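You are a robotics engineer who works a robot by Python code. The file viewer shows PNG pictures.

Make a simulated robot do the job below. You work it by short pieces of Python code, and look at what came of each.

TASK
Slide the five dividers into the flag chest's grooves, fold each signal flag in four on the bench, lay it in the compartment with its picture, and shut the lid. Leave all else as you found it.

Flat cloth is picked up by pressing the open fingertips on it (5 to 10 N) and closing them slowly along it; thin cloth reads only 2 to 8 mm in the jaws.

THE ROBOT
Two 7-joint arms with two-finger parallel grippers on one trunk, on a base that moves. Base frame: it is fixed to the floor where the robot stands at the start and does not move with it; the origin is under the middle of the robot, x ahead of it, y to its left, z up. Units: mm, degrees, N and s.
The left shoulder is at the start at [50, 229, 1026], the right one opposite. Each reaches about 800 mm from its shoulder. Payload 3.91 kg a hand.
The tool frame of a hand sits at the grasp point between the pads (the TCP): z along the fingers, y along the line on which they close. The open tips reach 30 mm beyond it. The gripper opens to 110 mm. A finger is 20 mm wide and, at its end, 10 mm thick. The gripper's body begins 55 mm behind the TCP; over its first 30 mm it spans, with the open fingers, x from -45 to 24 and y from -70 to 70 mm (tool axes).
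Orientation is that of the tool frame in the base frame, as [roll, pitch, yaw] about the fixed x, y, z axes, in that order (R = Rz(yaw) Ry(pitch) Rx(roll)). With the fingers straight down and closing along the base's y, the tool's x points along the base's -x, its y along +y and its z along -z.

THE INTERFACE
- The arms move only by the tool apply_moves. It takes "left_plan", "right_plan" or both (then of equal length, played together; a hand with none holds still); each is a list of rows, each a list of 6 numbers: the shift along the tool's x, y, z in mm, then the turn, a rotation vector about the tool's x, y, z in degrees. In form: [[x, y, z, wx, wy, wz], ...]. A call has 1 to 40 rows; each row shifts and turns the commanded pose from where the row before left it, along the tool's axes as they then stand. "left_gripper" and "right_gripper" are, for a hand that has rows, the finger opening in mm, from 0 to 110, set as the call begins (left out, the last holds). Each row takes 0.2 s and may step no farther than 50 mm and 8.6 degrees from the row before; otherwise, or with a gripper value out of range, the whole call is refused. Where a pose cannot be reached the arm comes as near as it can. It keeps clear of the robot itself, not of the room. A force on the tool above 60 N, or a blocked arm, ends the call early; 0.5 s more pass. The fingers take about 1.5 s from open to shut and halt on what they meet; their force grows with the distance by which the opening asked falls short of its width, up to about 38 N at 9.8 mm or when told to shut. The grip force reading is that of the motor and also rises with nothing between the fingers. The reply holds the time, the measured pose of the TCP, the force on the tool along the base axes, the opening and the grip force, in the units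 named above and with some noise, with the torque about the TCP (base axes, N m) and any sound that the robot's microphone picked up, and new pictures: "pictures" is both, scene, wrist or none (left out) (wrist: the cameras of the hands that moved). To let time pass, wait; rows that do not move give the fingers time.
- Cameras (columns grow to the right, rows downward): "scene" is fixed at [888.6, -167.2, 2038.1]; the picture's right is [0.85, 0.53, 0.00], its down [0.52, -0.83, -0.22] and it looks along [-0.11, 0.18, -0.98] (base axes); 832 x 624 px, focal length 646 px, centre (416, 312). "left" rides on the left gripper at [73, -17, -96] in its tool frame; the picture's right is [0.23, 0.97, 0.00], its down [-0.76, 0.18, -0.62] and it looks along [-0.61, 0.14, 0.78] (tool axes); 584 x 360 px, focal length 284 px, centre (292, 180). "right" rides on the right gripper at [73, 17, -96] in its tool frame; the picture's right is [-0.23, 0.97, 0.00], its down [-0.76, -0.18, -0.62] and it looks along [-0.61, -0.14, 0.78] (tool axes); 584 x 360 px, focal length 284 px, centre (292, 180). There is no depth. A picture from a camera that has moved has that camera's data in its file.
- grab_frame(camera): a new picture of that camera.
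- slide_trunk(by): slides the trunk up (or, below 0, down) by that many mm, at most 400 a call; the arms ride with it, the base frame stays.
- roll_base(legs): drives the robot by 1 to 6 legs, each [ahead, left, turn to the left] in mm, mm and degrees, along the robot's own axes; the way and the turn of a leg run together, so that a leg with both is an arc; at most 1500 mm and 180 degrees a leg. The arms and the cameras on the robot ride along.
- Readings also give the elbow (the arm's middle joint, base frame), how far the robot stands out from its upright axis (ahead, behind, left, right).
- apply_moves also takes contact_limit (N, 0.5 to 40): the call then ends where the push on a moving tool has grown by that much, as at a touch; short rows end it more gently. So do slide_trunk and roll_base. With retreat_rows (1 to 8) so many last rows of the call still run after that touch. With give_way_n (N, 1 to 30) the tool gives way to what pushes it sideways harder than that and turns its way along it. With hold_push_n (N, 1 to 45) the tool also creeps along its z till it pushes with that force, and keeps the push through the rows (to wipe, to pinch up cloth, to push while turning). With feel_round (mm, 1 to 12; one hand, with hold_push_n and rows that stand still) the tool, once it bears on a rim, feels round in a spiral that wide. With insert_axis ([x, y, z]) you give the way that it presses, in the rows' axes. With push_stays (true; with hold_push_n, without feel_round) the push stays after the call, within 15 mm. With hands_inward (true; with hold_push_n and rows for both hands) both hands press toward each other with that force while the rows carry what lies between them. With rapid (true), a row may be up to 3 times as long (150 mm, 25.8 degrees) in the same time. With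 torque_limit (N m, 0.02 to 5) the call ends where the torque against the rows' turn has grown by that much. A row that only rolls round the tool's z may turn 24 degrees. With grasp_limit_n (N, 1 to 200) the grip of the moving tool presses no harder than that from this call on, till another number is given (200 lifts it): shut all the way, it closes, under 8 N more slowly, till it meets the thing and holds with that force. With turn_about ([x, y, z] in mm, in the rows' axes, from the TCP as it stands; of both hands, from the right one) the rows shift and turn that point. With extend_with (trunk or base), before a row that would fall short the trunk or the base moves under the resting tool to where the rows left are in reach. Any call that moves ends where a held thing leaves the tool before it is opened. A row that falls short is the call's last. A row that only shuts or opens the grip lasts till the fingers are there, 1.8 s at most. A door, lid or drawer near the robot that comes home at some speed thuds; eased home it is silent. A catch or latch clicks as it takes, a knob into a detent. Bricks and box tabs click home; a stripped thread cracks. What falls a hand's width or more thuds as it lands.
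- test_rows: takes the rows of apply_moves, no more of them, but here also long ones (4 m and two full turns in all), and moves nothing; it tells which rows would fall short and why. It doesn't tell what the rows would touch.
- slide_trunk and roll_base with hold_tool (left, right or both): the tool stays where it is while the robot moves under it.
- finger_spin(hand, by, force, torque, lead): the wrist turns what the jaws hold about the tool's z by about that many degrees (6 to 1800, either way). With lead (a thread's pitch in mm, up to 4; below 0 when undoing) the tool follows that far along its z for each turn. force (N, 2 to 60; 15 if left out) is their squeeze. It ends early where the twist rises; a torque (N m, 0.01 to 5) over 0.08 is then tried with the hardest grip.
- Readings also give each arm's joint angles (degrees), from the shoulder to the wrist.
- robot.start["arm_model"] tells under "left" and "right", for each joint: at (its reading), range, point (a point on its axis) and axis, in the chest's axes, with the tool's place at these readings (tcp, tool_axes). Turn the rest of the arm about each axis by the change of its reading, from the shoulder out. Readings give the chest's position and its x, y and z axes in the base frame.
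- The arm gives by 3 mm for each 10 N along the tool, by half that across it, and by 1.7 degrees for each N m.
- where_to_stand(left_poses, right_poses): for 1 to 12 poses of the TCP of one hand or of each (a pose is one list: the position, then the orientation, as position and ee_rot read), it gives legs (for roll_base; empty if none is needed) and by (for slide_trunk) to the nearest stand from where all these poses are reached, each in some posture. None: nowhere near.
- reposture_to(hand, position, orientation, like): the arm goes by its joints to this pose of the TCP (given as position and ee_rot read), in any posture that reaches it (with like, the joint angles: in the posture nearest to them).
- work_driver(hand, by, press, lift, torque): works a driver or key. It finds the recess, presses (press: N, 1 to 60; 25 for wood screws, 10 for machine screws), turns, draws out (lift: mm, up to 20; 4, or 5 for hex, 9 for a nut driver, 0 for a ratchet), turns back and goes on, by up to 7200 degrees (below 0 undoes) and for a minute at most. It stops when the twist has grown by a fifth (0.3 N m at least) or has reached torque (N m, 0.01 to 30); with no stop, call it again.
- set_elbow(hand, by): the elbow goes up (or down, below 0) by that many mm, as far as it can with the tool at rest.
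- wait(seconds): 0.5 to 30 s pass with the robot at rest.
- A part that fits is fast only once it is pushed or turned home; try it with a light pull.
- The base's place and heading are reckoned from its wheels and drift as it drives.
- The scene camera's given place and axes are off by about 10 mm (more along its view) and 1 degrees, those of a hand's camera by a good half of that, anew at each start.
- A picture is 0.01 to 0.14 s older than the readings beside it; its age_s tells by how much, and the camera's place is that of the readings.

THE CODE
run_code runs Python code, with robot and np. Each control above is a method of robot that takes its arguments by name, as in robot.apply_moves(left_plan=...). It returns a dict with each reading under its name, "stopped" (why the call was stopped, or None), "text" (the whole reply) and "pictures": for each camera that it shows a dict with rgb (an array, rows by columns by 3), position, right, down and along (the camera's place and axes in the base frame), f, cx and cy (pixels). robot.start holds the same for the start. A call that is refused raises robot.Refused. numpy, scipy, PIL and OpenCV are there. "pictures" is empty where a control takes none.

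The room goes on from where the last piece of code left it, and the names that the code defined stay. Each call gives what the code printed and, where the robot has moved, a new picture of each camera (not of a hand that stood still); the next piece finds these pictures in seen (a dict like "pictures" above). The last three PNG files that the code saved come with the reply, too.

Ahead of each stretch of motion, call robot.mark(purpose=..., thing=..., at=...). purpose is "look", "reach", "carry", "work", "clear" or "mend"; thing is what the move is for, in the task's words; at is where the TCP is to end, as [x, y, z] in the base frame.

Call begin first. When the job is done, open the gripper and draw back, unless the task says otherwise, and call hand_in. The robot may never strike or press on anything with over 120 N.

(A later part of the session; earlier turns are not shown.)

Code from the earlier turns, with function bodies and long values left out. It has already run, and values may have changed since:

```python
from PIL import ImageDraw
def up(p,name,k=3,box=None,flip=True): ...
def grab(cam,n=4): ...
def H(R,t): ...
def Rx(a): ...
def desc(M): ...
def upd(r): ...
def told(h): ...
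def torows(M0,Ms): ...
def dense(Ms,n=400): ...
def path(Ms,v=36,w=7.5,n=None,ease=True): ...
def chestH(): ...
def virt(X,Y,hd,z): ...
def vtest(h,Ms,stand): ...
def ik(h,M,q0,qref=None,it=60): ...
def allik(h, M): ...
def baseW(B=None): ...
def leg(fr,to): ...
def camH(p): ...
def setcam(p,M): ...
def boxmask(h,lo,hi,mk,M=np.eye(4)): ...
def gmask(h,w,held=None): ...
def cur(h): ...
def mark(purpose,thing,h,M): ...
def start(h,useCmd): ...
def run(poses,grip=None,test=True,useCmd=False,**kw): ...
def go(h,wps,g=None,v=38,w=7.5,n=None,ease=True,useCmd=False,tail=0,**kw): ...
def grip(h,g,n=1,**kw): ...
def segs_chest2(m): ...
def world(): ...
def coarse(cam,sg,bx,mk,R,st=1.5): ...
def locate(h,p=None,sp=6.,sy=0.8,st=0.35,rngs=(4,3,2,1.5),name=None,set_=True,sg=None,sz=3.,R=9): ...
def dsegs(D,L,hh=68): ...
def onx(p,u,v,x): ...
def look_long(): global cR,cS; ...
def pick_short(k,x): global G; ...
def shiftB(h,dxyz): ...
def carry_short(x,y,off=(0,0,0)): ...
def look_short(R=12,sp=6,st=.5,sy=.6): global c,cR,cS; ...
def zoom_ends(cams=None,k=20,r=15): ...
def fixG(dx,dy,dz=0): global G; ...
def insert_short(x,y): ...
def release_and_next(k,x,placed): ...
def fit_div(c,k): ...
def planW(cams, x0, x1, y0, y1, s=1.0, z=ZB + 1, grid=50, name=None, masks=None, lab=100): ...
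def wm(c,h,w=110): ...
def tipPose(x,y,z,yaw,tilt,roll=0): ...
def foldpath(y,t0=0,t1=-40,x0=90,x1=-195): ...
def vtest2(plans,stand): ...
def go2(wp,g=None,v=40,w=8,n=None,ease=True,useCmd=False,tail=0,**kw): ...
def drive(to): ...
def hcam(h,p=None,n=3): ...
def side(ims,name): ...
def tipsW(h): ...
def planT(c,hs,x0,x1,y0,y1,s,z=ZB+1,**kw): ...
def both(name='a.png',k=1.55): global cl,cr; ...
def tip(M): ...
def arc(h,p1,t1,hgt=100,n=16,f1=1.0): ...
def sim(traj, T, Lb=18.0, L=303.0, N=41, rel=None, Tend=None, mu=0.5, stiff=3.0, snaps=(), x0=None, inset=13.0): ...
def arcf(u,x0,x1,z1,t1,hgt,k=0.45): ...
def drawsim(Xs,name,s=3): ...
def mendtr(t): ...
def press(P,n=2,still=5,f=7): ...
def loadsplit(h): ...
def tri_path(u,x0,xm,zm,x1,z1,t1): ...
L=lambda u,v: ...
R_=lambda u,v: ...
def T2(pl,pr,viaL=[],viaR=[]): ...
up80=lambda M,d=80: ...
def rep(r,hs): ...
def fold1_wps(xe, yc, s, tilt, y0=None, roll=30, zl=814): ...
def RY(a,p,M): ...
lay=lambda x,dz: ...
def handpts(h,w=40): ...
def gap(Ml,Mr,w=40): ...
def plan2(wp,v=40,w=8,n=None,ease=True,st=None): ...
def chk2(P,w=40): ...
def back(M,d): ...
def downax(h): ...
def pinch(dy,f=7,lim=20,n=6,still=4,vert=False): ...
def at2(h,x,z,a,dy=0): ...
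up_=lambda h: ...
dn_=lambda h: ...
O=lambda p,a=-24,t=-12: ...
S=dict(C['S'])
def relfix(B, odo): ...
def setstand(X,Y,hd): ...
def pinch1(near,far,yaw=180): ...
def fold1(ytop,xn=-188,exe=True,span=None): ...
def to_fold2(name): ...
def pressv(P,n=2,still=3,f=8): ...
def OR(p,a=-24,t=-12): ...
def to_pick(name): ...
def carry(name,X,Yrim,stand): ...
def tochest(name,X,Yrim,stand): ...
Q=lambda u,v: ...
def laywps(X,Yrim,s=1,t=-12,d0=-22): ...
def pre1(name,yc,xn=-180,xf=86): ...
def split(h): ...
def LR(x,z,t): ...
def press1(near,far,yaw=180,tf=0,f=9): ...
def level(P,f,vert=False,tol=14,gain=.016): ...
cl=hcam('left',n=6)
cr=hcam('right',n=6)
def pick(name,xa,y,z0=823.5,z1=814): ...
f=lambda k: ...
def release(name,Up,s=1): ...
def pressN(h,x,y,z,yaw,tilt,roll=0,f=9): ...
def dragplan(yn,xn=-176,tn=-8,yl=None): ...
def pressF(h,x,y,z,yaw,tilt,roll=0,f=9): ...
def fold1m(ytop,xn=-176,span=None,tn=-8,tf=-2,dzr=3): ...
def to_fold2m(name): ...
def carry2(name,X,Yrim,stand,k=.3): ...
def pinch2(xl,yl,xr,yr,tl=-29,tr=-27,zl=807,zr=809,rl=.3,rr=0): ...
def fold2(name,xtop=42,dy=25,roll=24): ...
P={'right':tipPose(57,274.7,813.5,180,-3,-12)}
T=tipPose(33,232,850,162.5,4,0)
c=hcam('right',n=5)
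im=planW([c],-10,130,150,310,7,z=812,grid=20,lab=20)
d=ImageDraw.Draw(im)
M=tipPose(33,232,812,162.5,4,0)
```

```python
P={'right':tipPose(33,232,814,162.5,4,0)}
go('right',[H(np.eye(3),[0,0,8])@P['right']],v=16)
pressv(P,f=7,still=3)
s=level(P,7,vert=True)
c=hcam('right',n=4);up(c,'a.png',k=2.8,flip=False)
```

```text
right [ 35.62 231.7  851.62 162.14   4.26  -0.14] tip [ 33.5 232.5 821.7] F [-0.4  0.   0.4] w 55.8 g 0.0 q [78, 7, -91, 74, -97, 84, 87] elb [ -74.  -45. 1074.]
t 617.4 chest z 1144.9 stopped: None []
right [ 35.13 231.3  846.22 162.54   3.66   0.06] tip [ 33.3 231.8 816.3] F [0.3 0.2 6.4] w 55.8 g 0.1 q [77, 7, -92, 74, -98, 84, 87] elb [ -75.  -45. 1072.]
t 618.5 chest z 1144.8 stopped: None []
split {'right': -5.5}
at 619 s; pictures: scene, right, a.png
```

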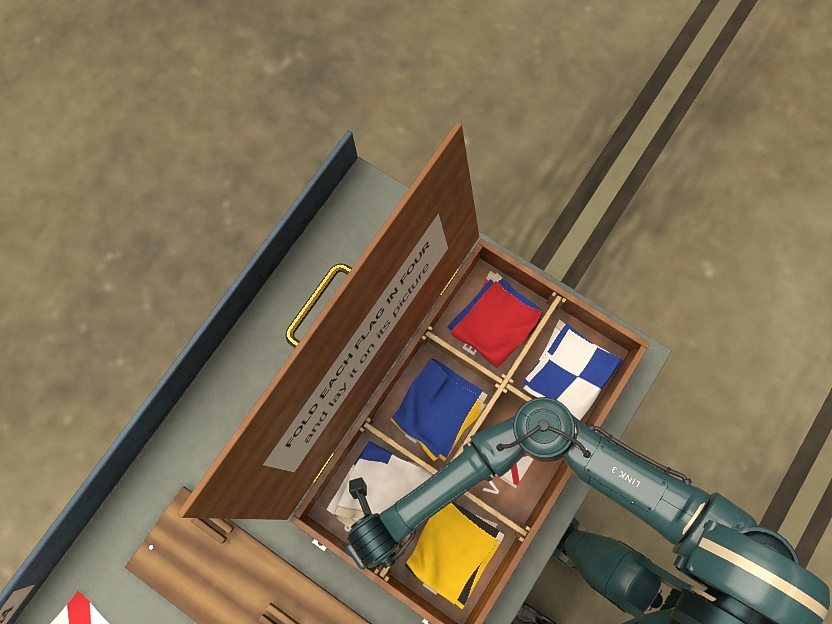

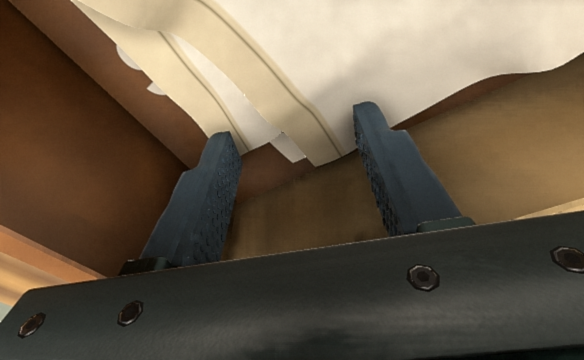

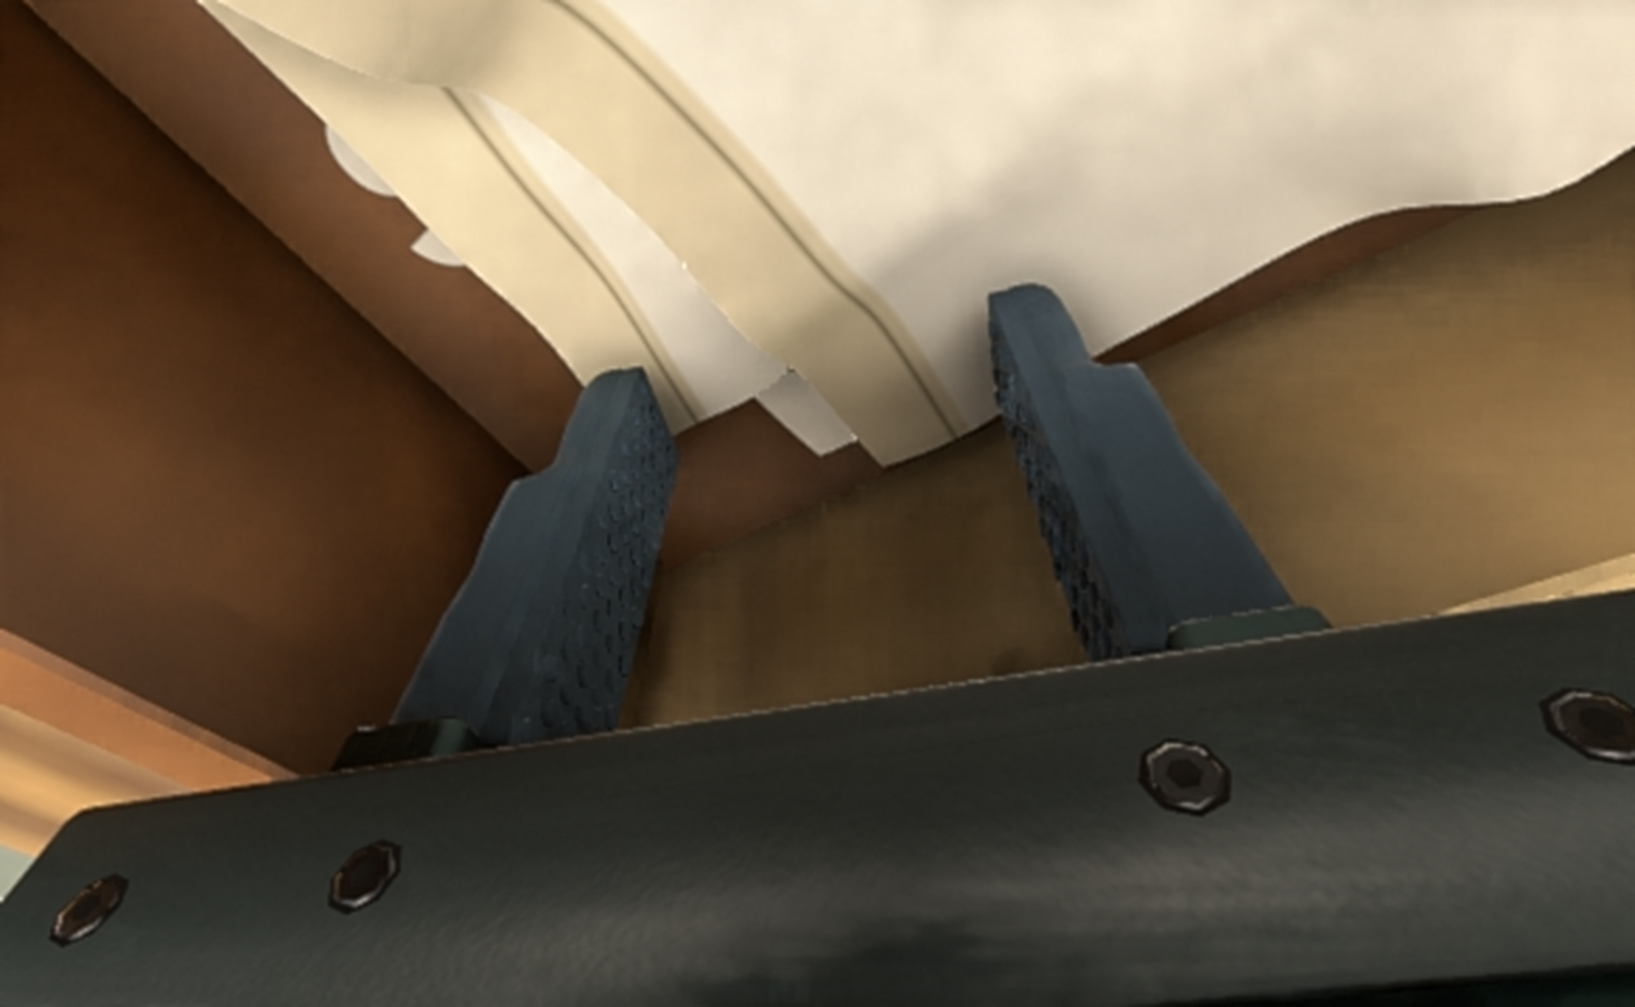

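```python
M=cur('right');print(M[:3,1])
dv=-M[:3,1]*11
run({'right':[H(np.eye(3),dv*k/4+[0,0,-1.5])@M for k in (1,2,3,4,4)]},{'right':28},hold_push_n=7,insert_axis=downax('right'))
c=hcam('right',n=4);up(c,'a.png',k=2.8,flip=False)
planW([c],-10,130,150,310,7,z=812,grid=20,lab=20,name='b.png');
```

```text
[-0.3  -0.95  0.  ]
right [ 38.67 242.32 846.19 162.54   3.56   0.16] tip [ 36.9 242.8 816.2] F [-0.4 -0.5  7.1] w 25.8 g 1.1 q [77, 5, -92, 71, -97, 84, 86] elb [ -75.  -31. 1072.]
t 620.0 chest z 1144.9 stopped: None []
at 620 s; pictures: scene, right, a.png, b.png
```

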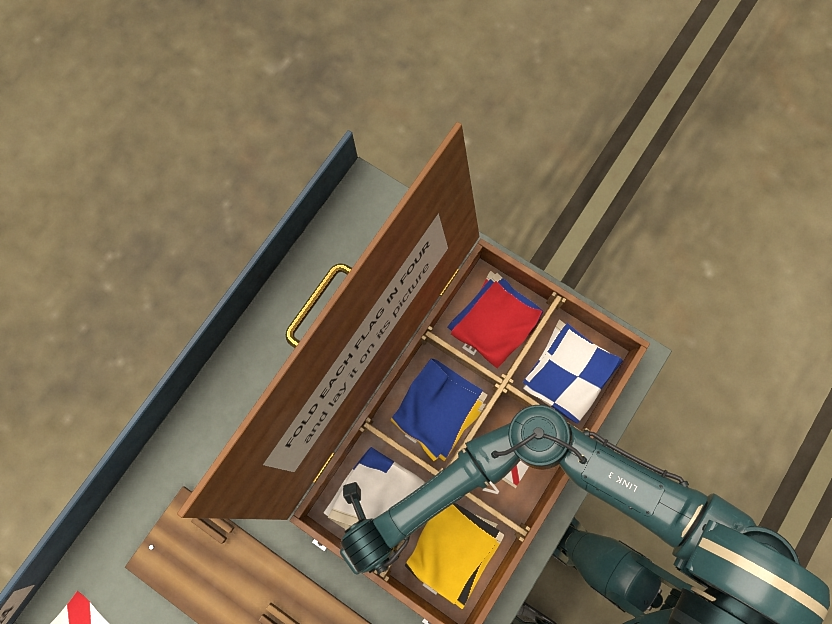

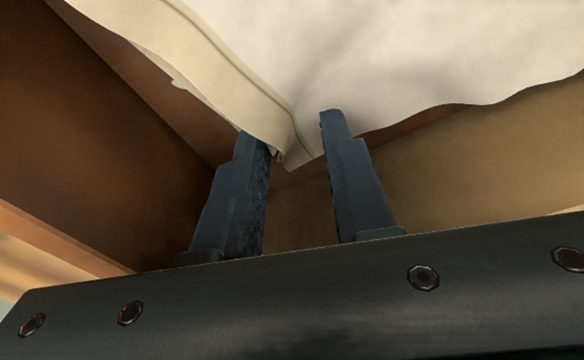

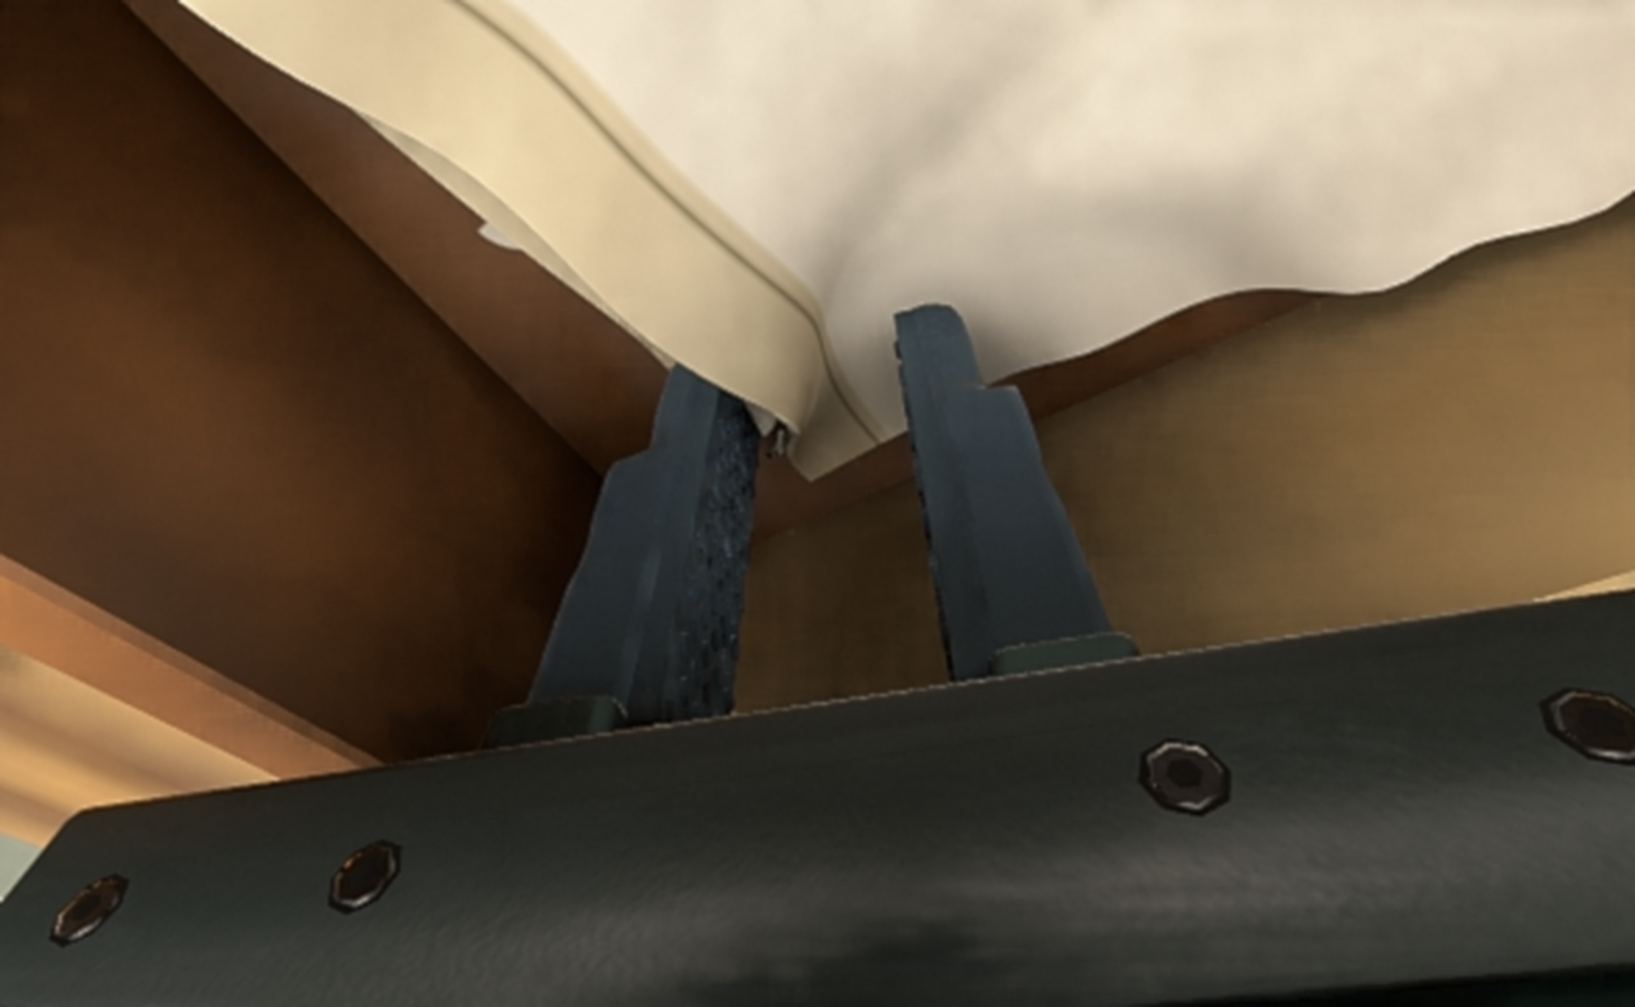

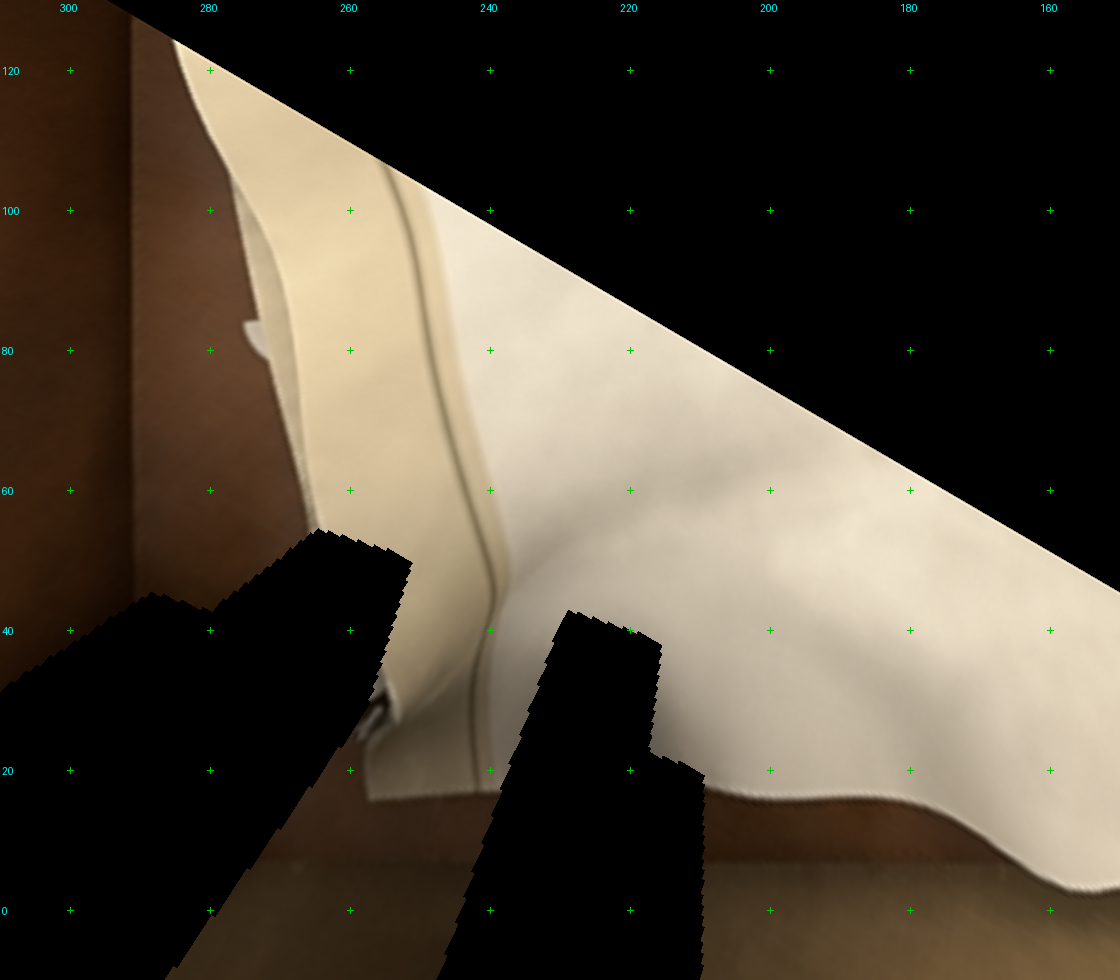

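```python
M=cur('right');T=tipPose(80,180,975,181,-14,0)
mark('clear','signal flag S','right',T)
Ms=[H(np.eye(3),[0,d*.08,d])@M for d in (3,12,28)];Ms+=path([Ms[-1],tipPose(48,236,895,168,-2,0),T],v=36)
run({'right':Ms})
c=hcam('right',n=5);S['rgb']=grab('scene',3)['rgb']
up(c,'a.png',k=2.8,flip=False)
planW([c],-10,180,100,310,5,z=815,grid=20,lab=20,name='b.png');
```

```text
right [  72.3   178.9  1001.02 -178.85  -13.74   -0.09] tip [ 79.4 179.1 971.9] F [-0.  -0.4  0.5] w 28.9 g 0.0 q [94, 18, -87, 90, -100, 90, 72] elb [ -75. -103. 1160.]
t 622.3 chest z 1144.9 stopped: None []
at 622 s; pictures: scene, right, a.png, b.png
```

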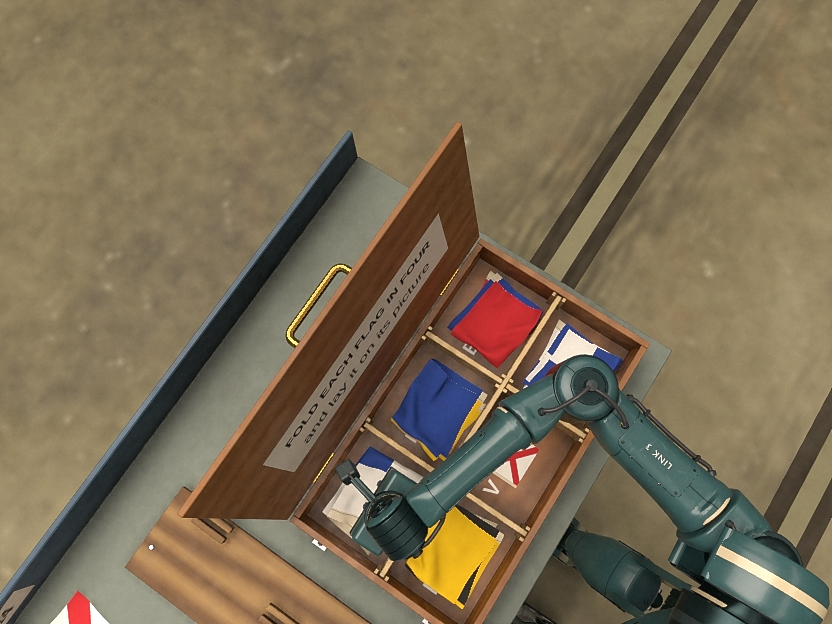

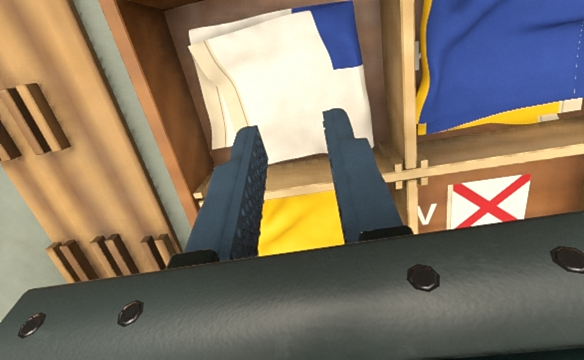

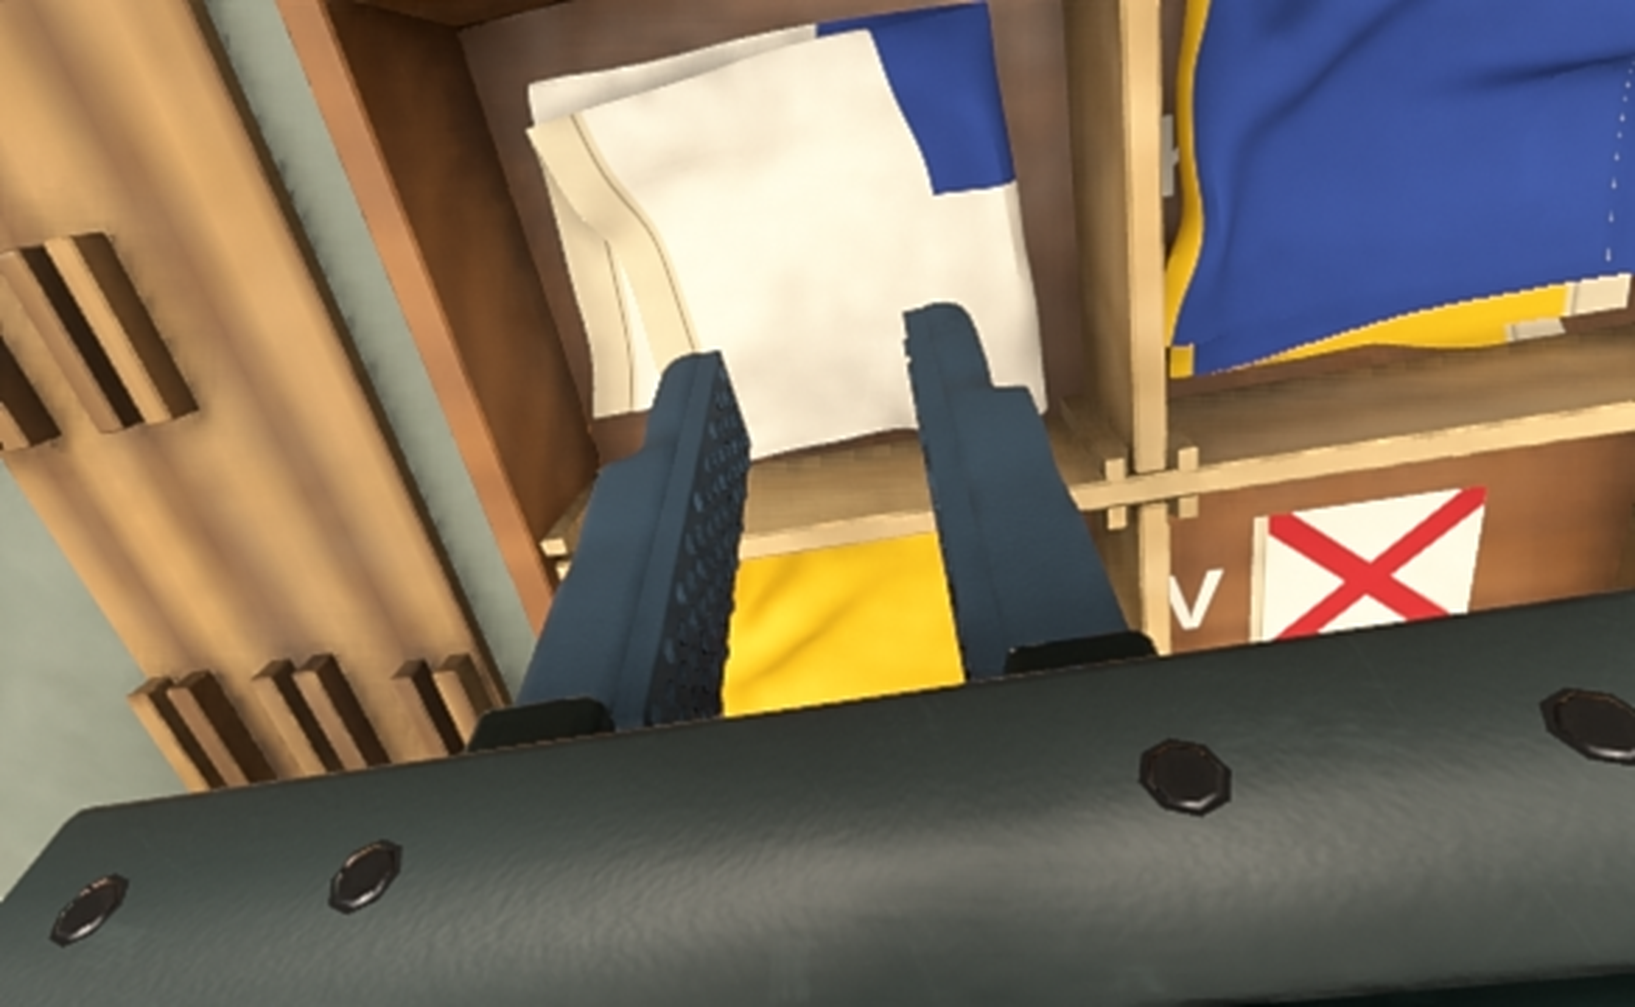

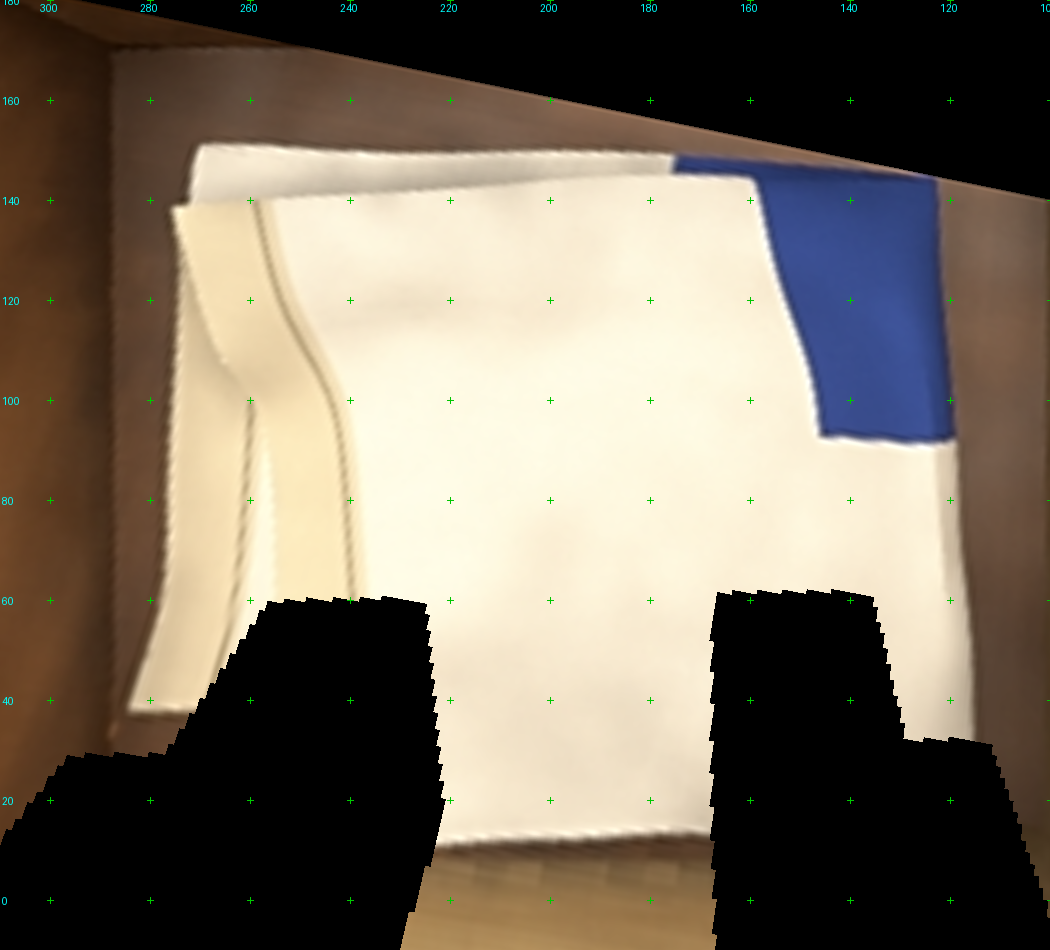

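```python
b=baseW();setstand(*b)
mark('reach','signal flag V','right',[35,742,1003])
drive((-468,778,0))
both('a.png');S['rgb']=grab('scene',3)['rgb']
side([planW([c],-300,300,400,1150,1.2,z=801,grid=50,lab=100) for c in (cl,cr)],'b.png')
planW([S],-180,180,-310,310,2.8,z=813,grid=20,lab=20,name='a.png')
print(desc(cur('left')),desc(cur('right')))
```

```text
leg [-24.  586.4  -2.2] -> [-464.63  797.64   -0.68] stopped None []
[-111.03 1041.85  979.7   170.42  -11.7    32.2 ] [  42.13  757.03 1003.1   178.32  -13.5    -0.  ]
at 628 s; pictures: scene, right, left, b.png, a.png
```

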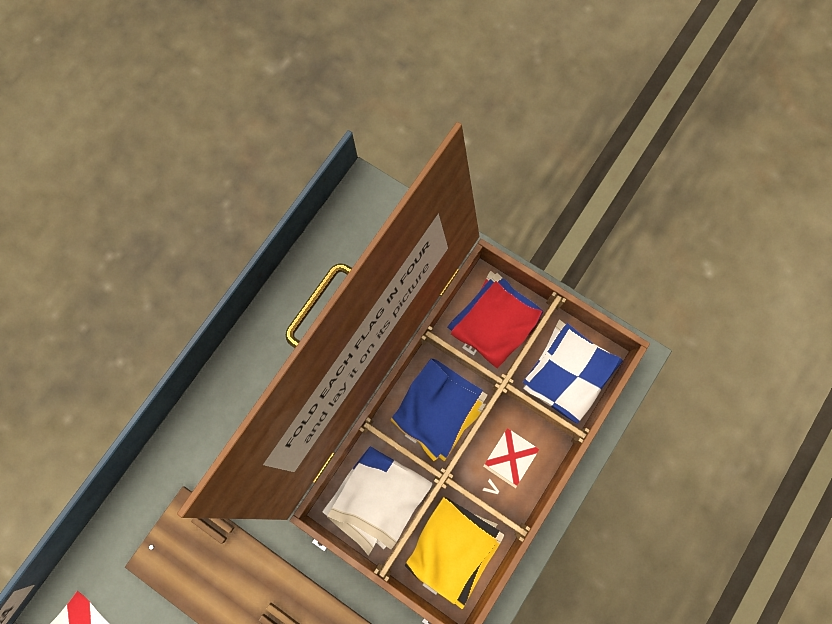

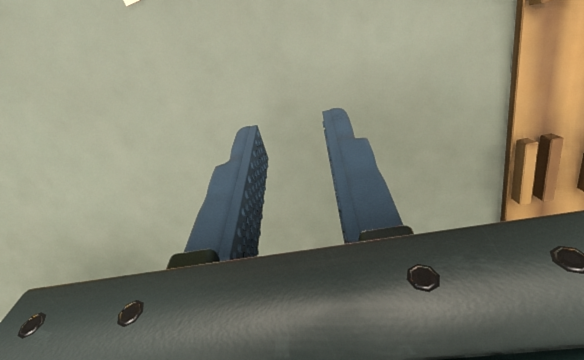

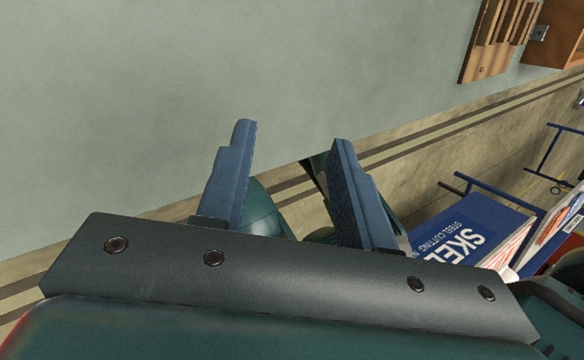

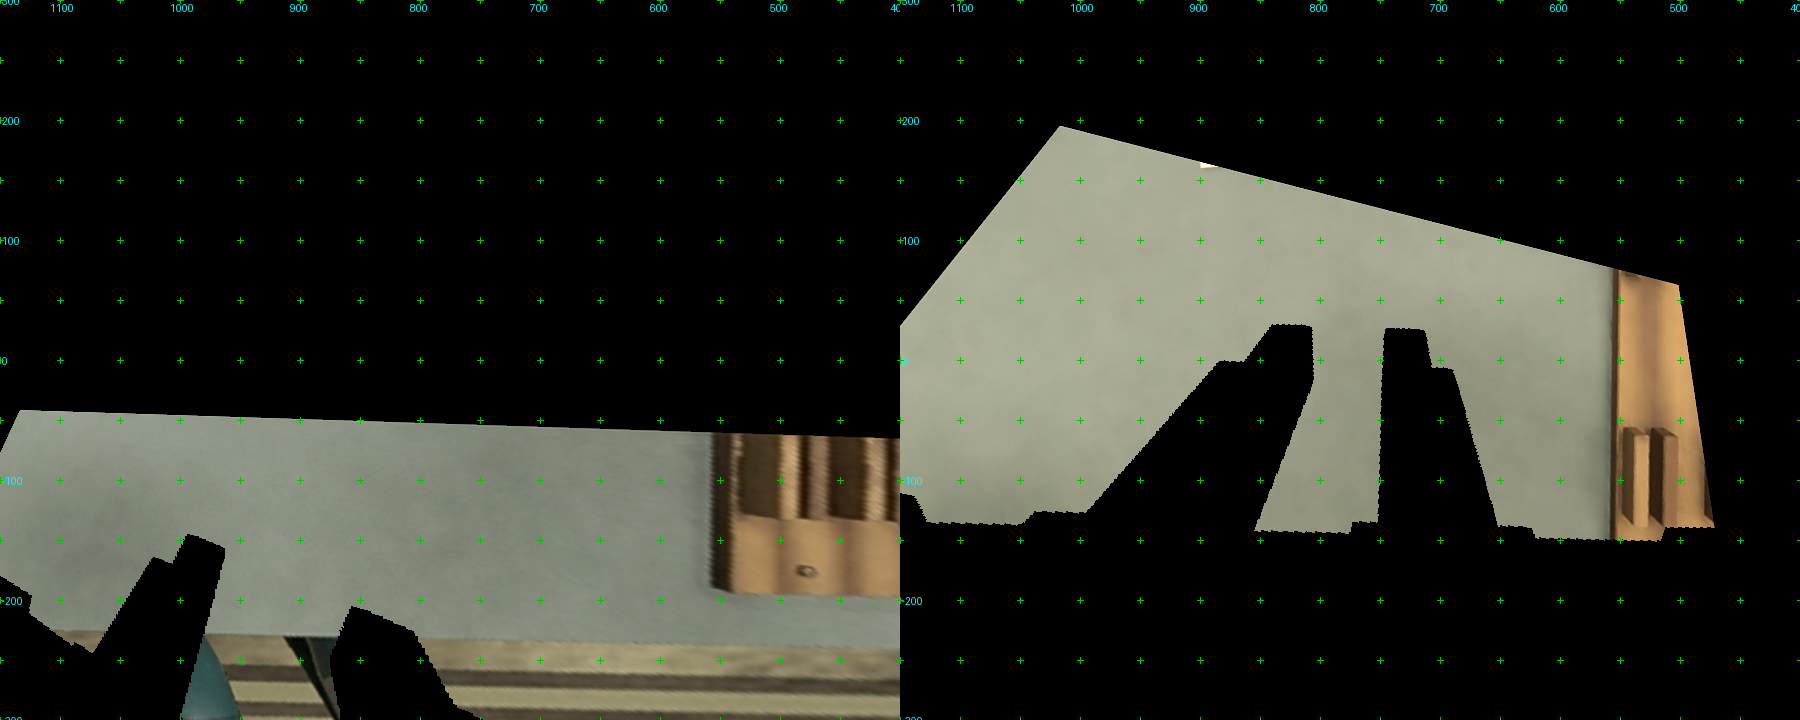

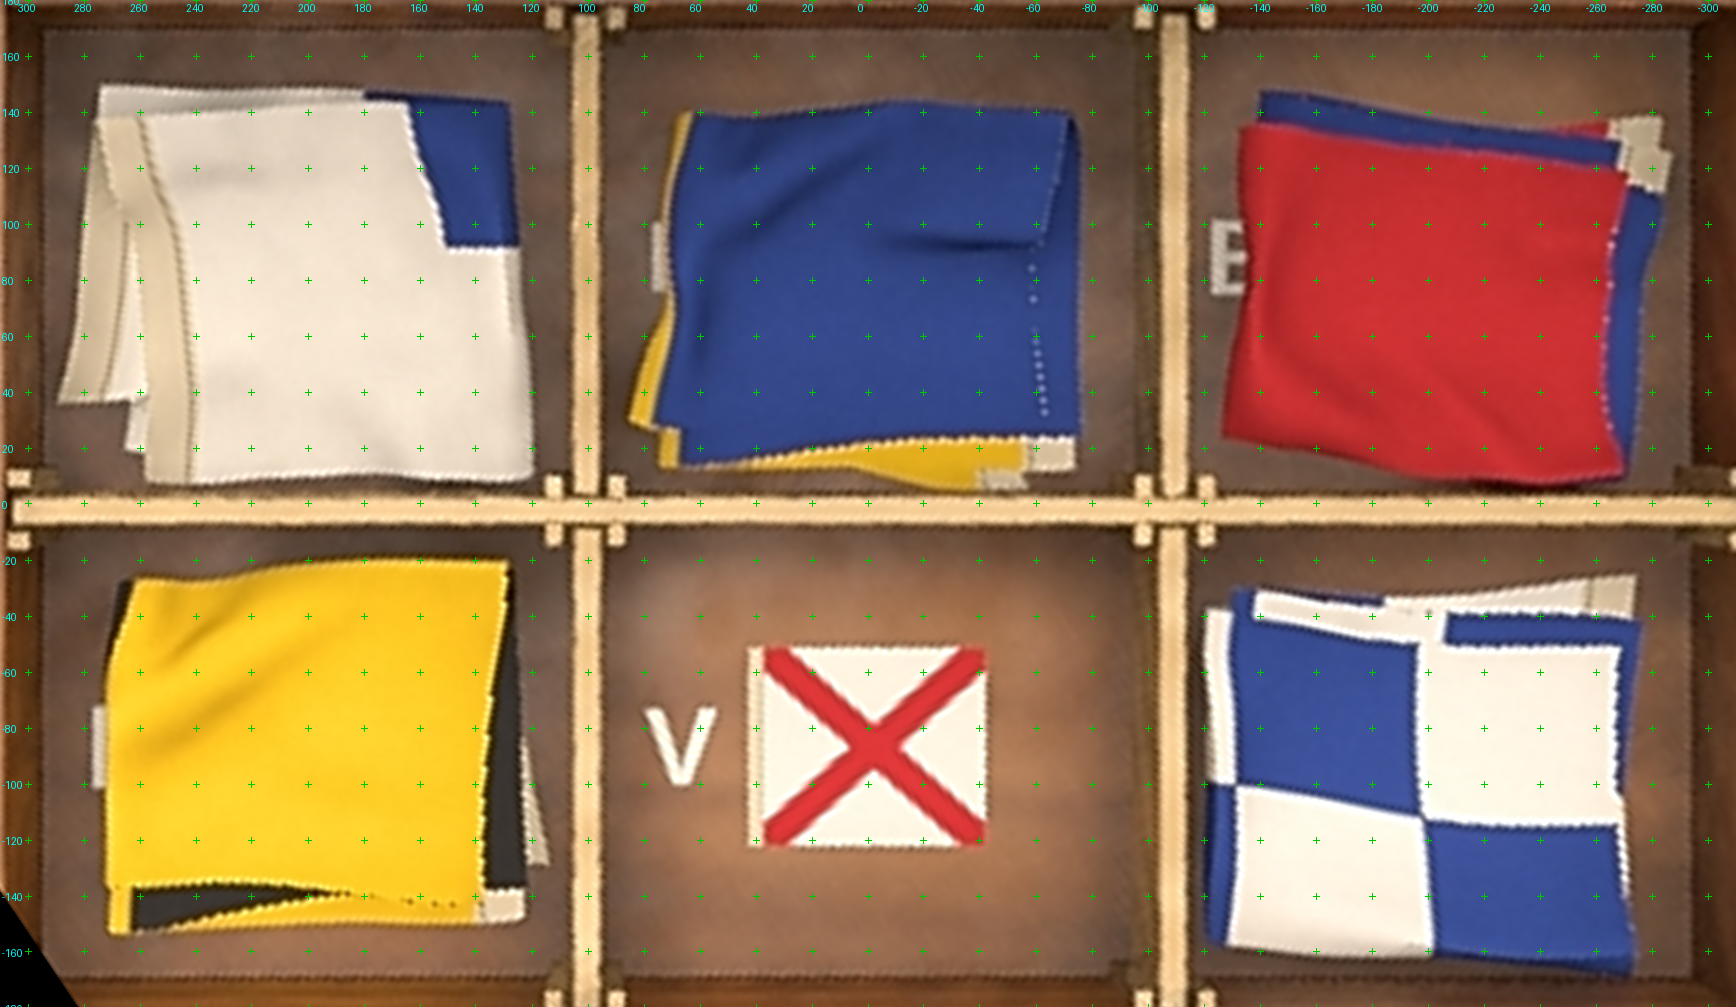

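```python
Rp=tipPose(170,771,862,177,-13)
mark('reach','signal flag V','right',tipPose(174,771,806,177,-13))
go('right',[Rp],g=52,v=40)
both('a.png')
planW([cr],60,280,600,940,4,z=803,grid=20,lab=40,name='b.png');
```

```text
right [162.98 772.29 891.   177.22 -12.8    0.  ] tip [169.6 772.  861.7] F [-0.2  0.1  0.5] w 51.7 g 0.0 q [83, -1, -91, 43, -104, 76, 48] elb [-111.  584. 1107.]
t 629.4 chest z 1144.9 stopped: None []
at 629 s; pictures: scene, right, a.png, b.png
```

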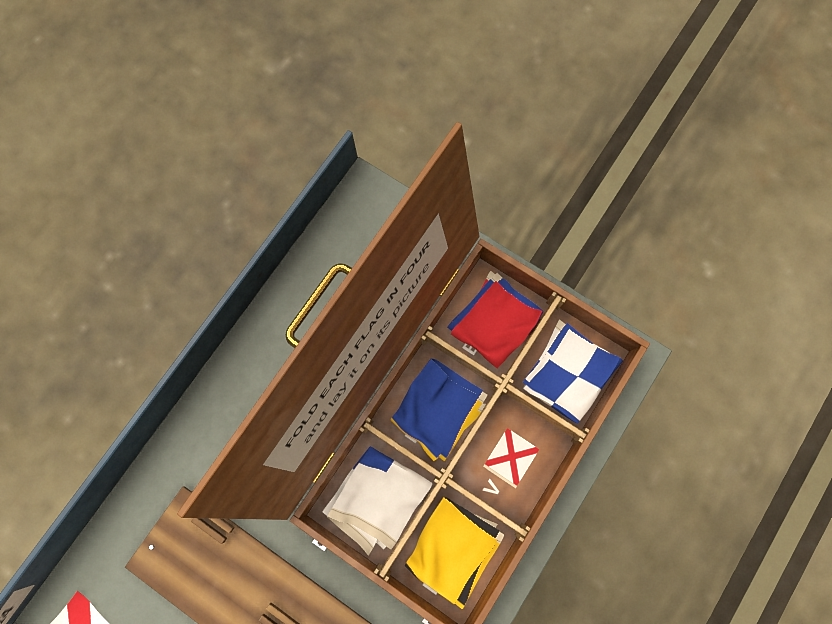

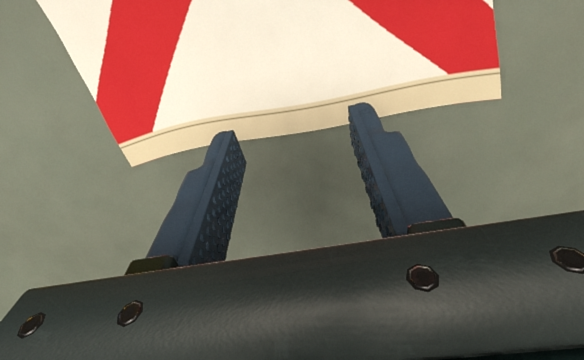

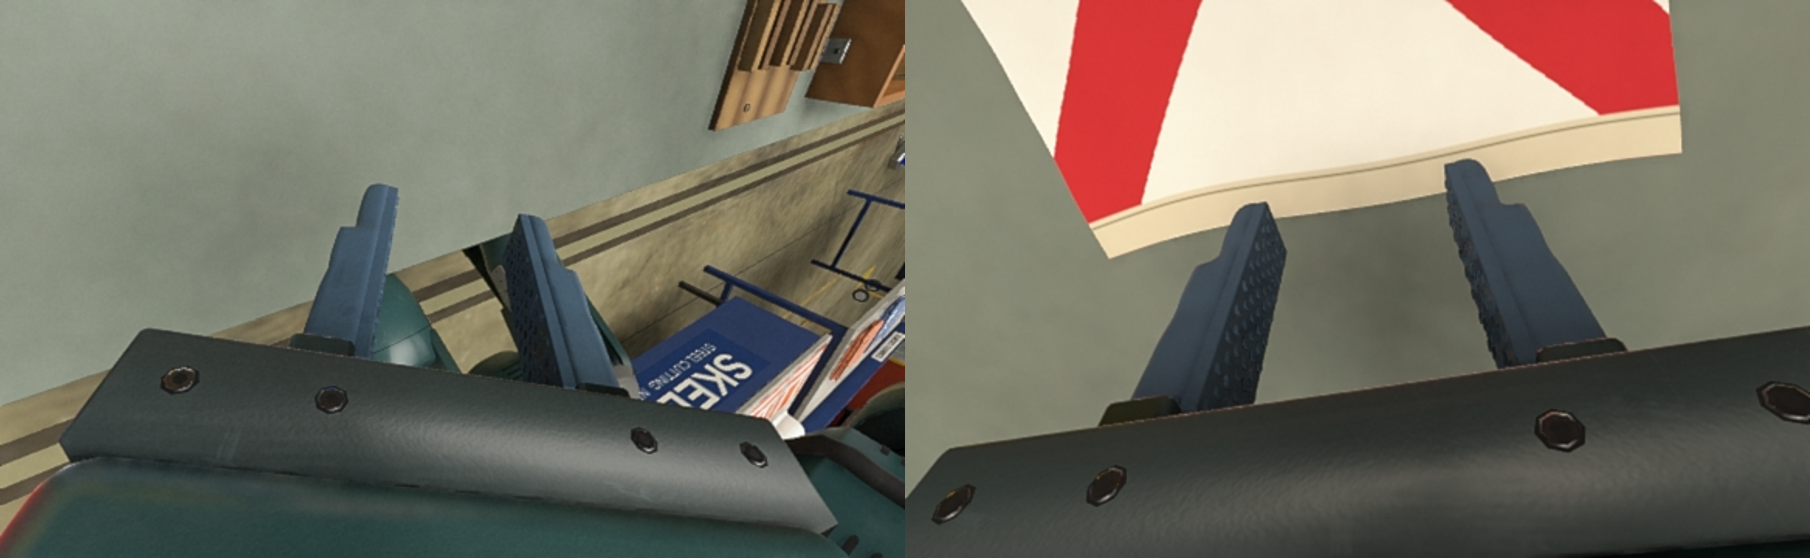

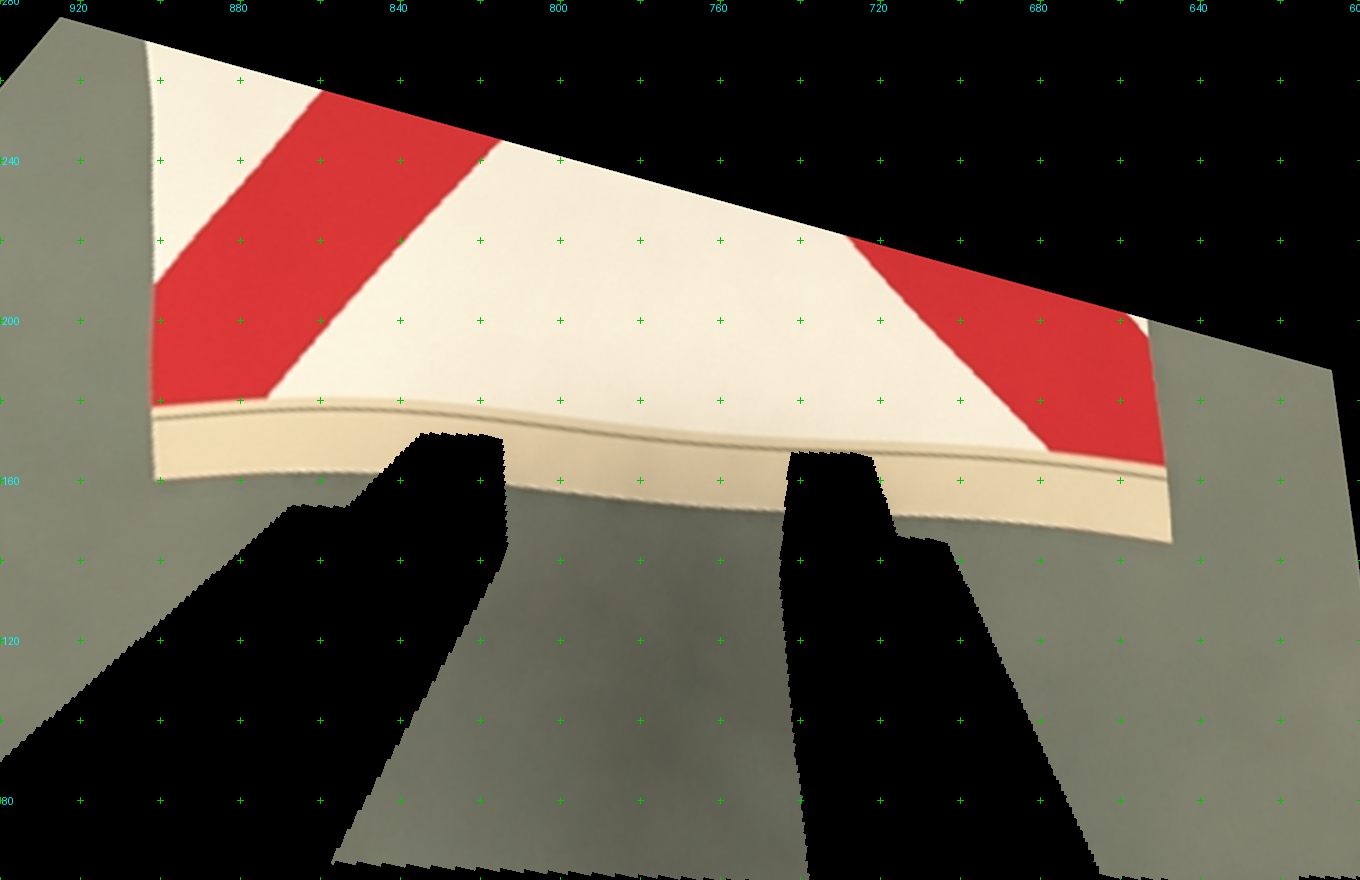

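```python
P1,s=pressN('right',174.5,774.8,807.5,176.3,-13,0.1)
if abs(s['right'])<=15: pinch({'right':0},f=9,n=1,still=4,vert=True)
both('a.png')
```

```text
right [167.93 774.81 842.5  176.42 -13.1    0.3 ] tip [174.7 774.2 813.3] F [-0.2  0.1  0.7] w 51.7 g 0.1 q [78, -5, -92, 34, -105, 71, 45] elb [-117.  609. 1083.]
t 630.4 chest z 1144.9 stopped: None []
right [168.25 774.78 837.1  175.92 -13.     0.1 ] tip [175.  774.2 807.9] F [-0.6 -2.6  9.3] w 51.7 g 0.7 q [78, -6, -92, 32, -105, 70, 44] elb [-119.  613. 1079.]
t 631.6 chest z 1144.9 stopped: None []
split {'right': -5.5}
right [168.19 775.89 837.2  175.92 -13.2   -0.4 ] tip [175.  775.6 808. ] F [ 0.1 -0.2  9. ] w 2.4 g 19.2 q [78, -6, -92, 33, -105, 70, 45] elb [-118.  610. 1079.]
t 635.0 chest z 1144.9 stopped: None []
at 635 s; pictures: scene, right, a.png
```

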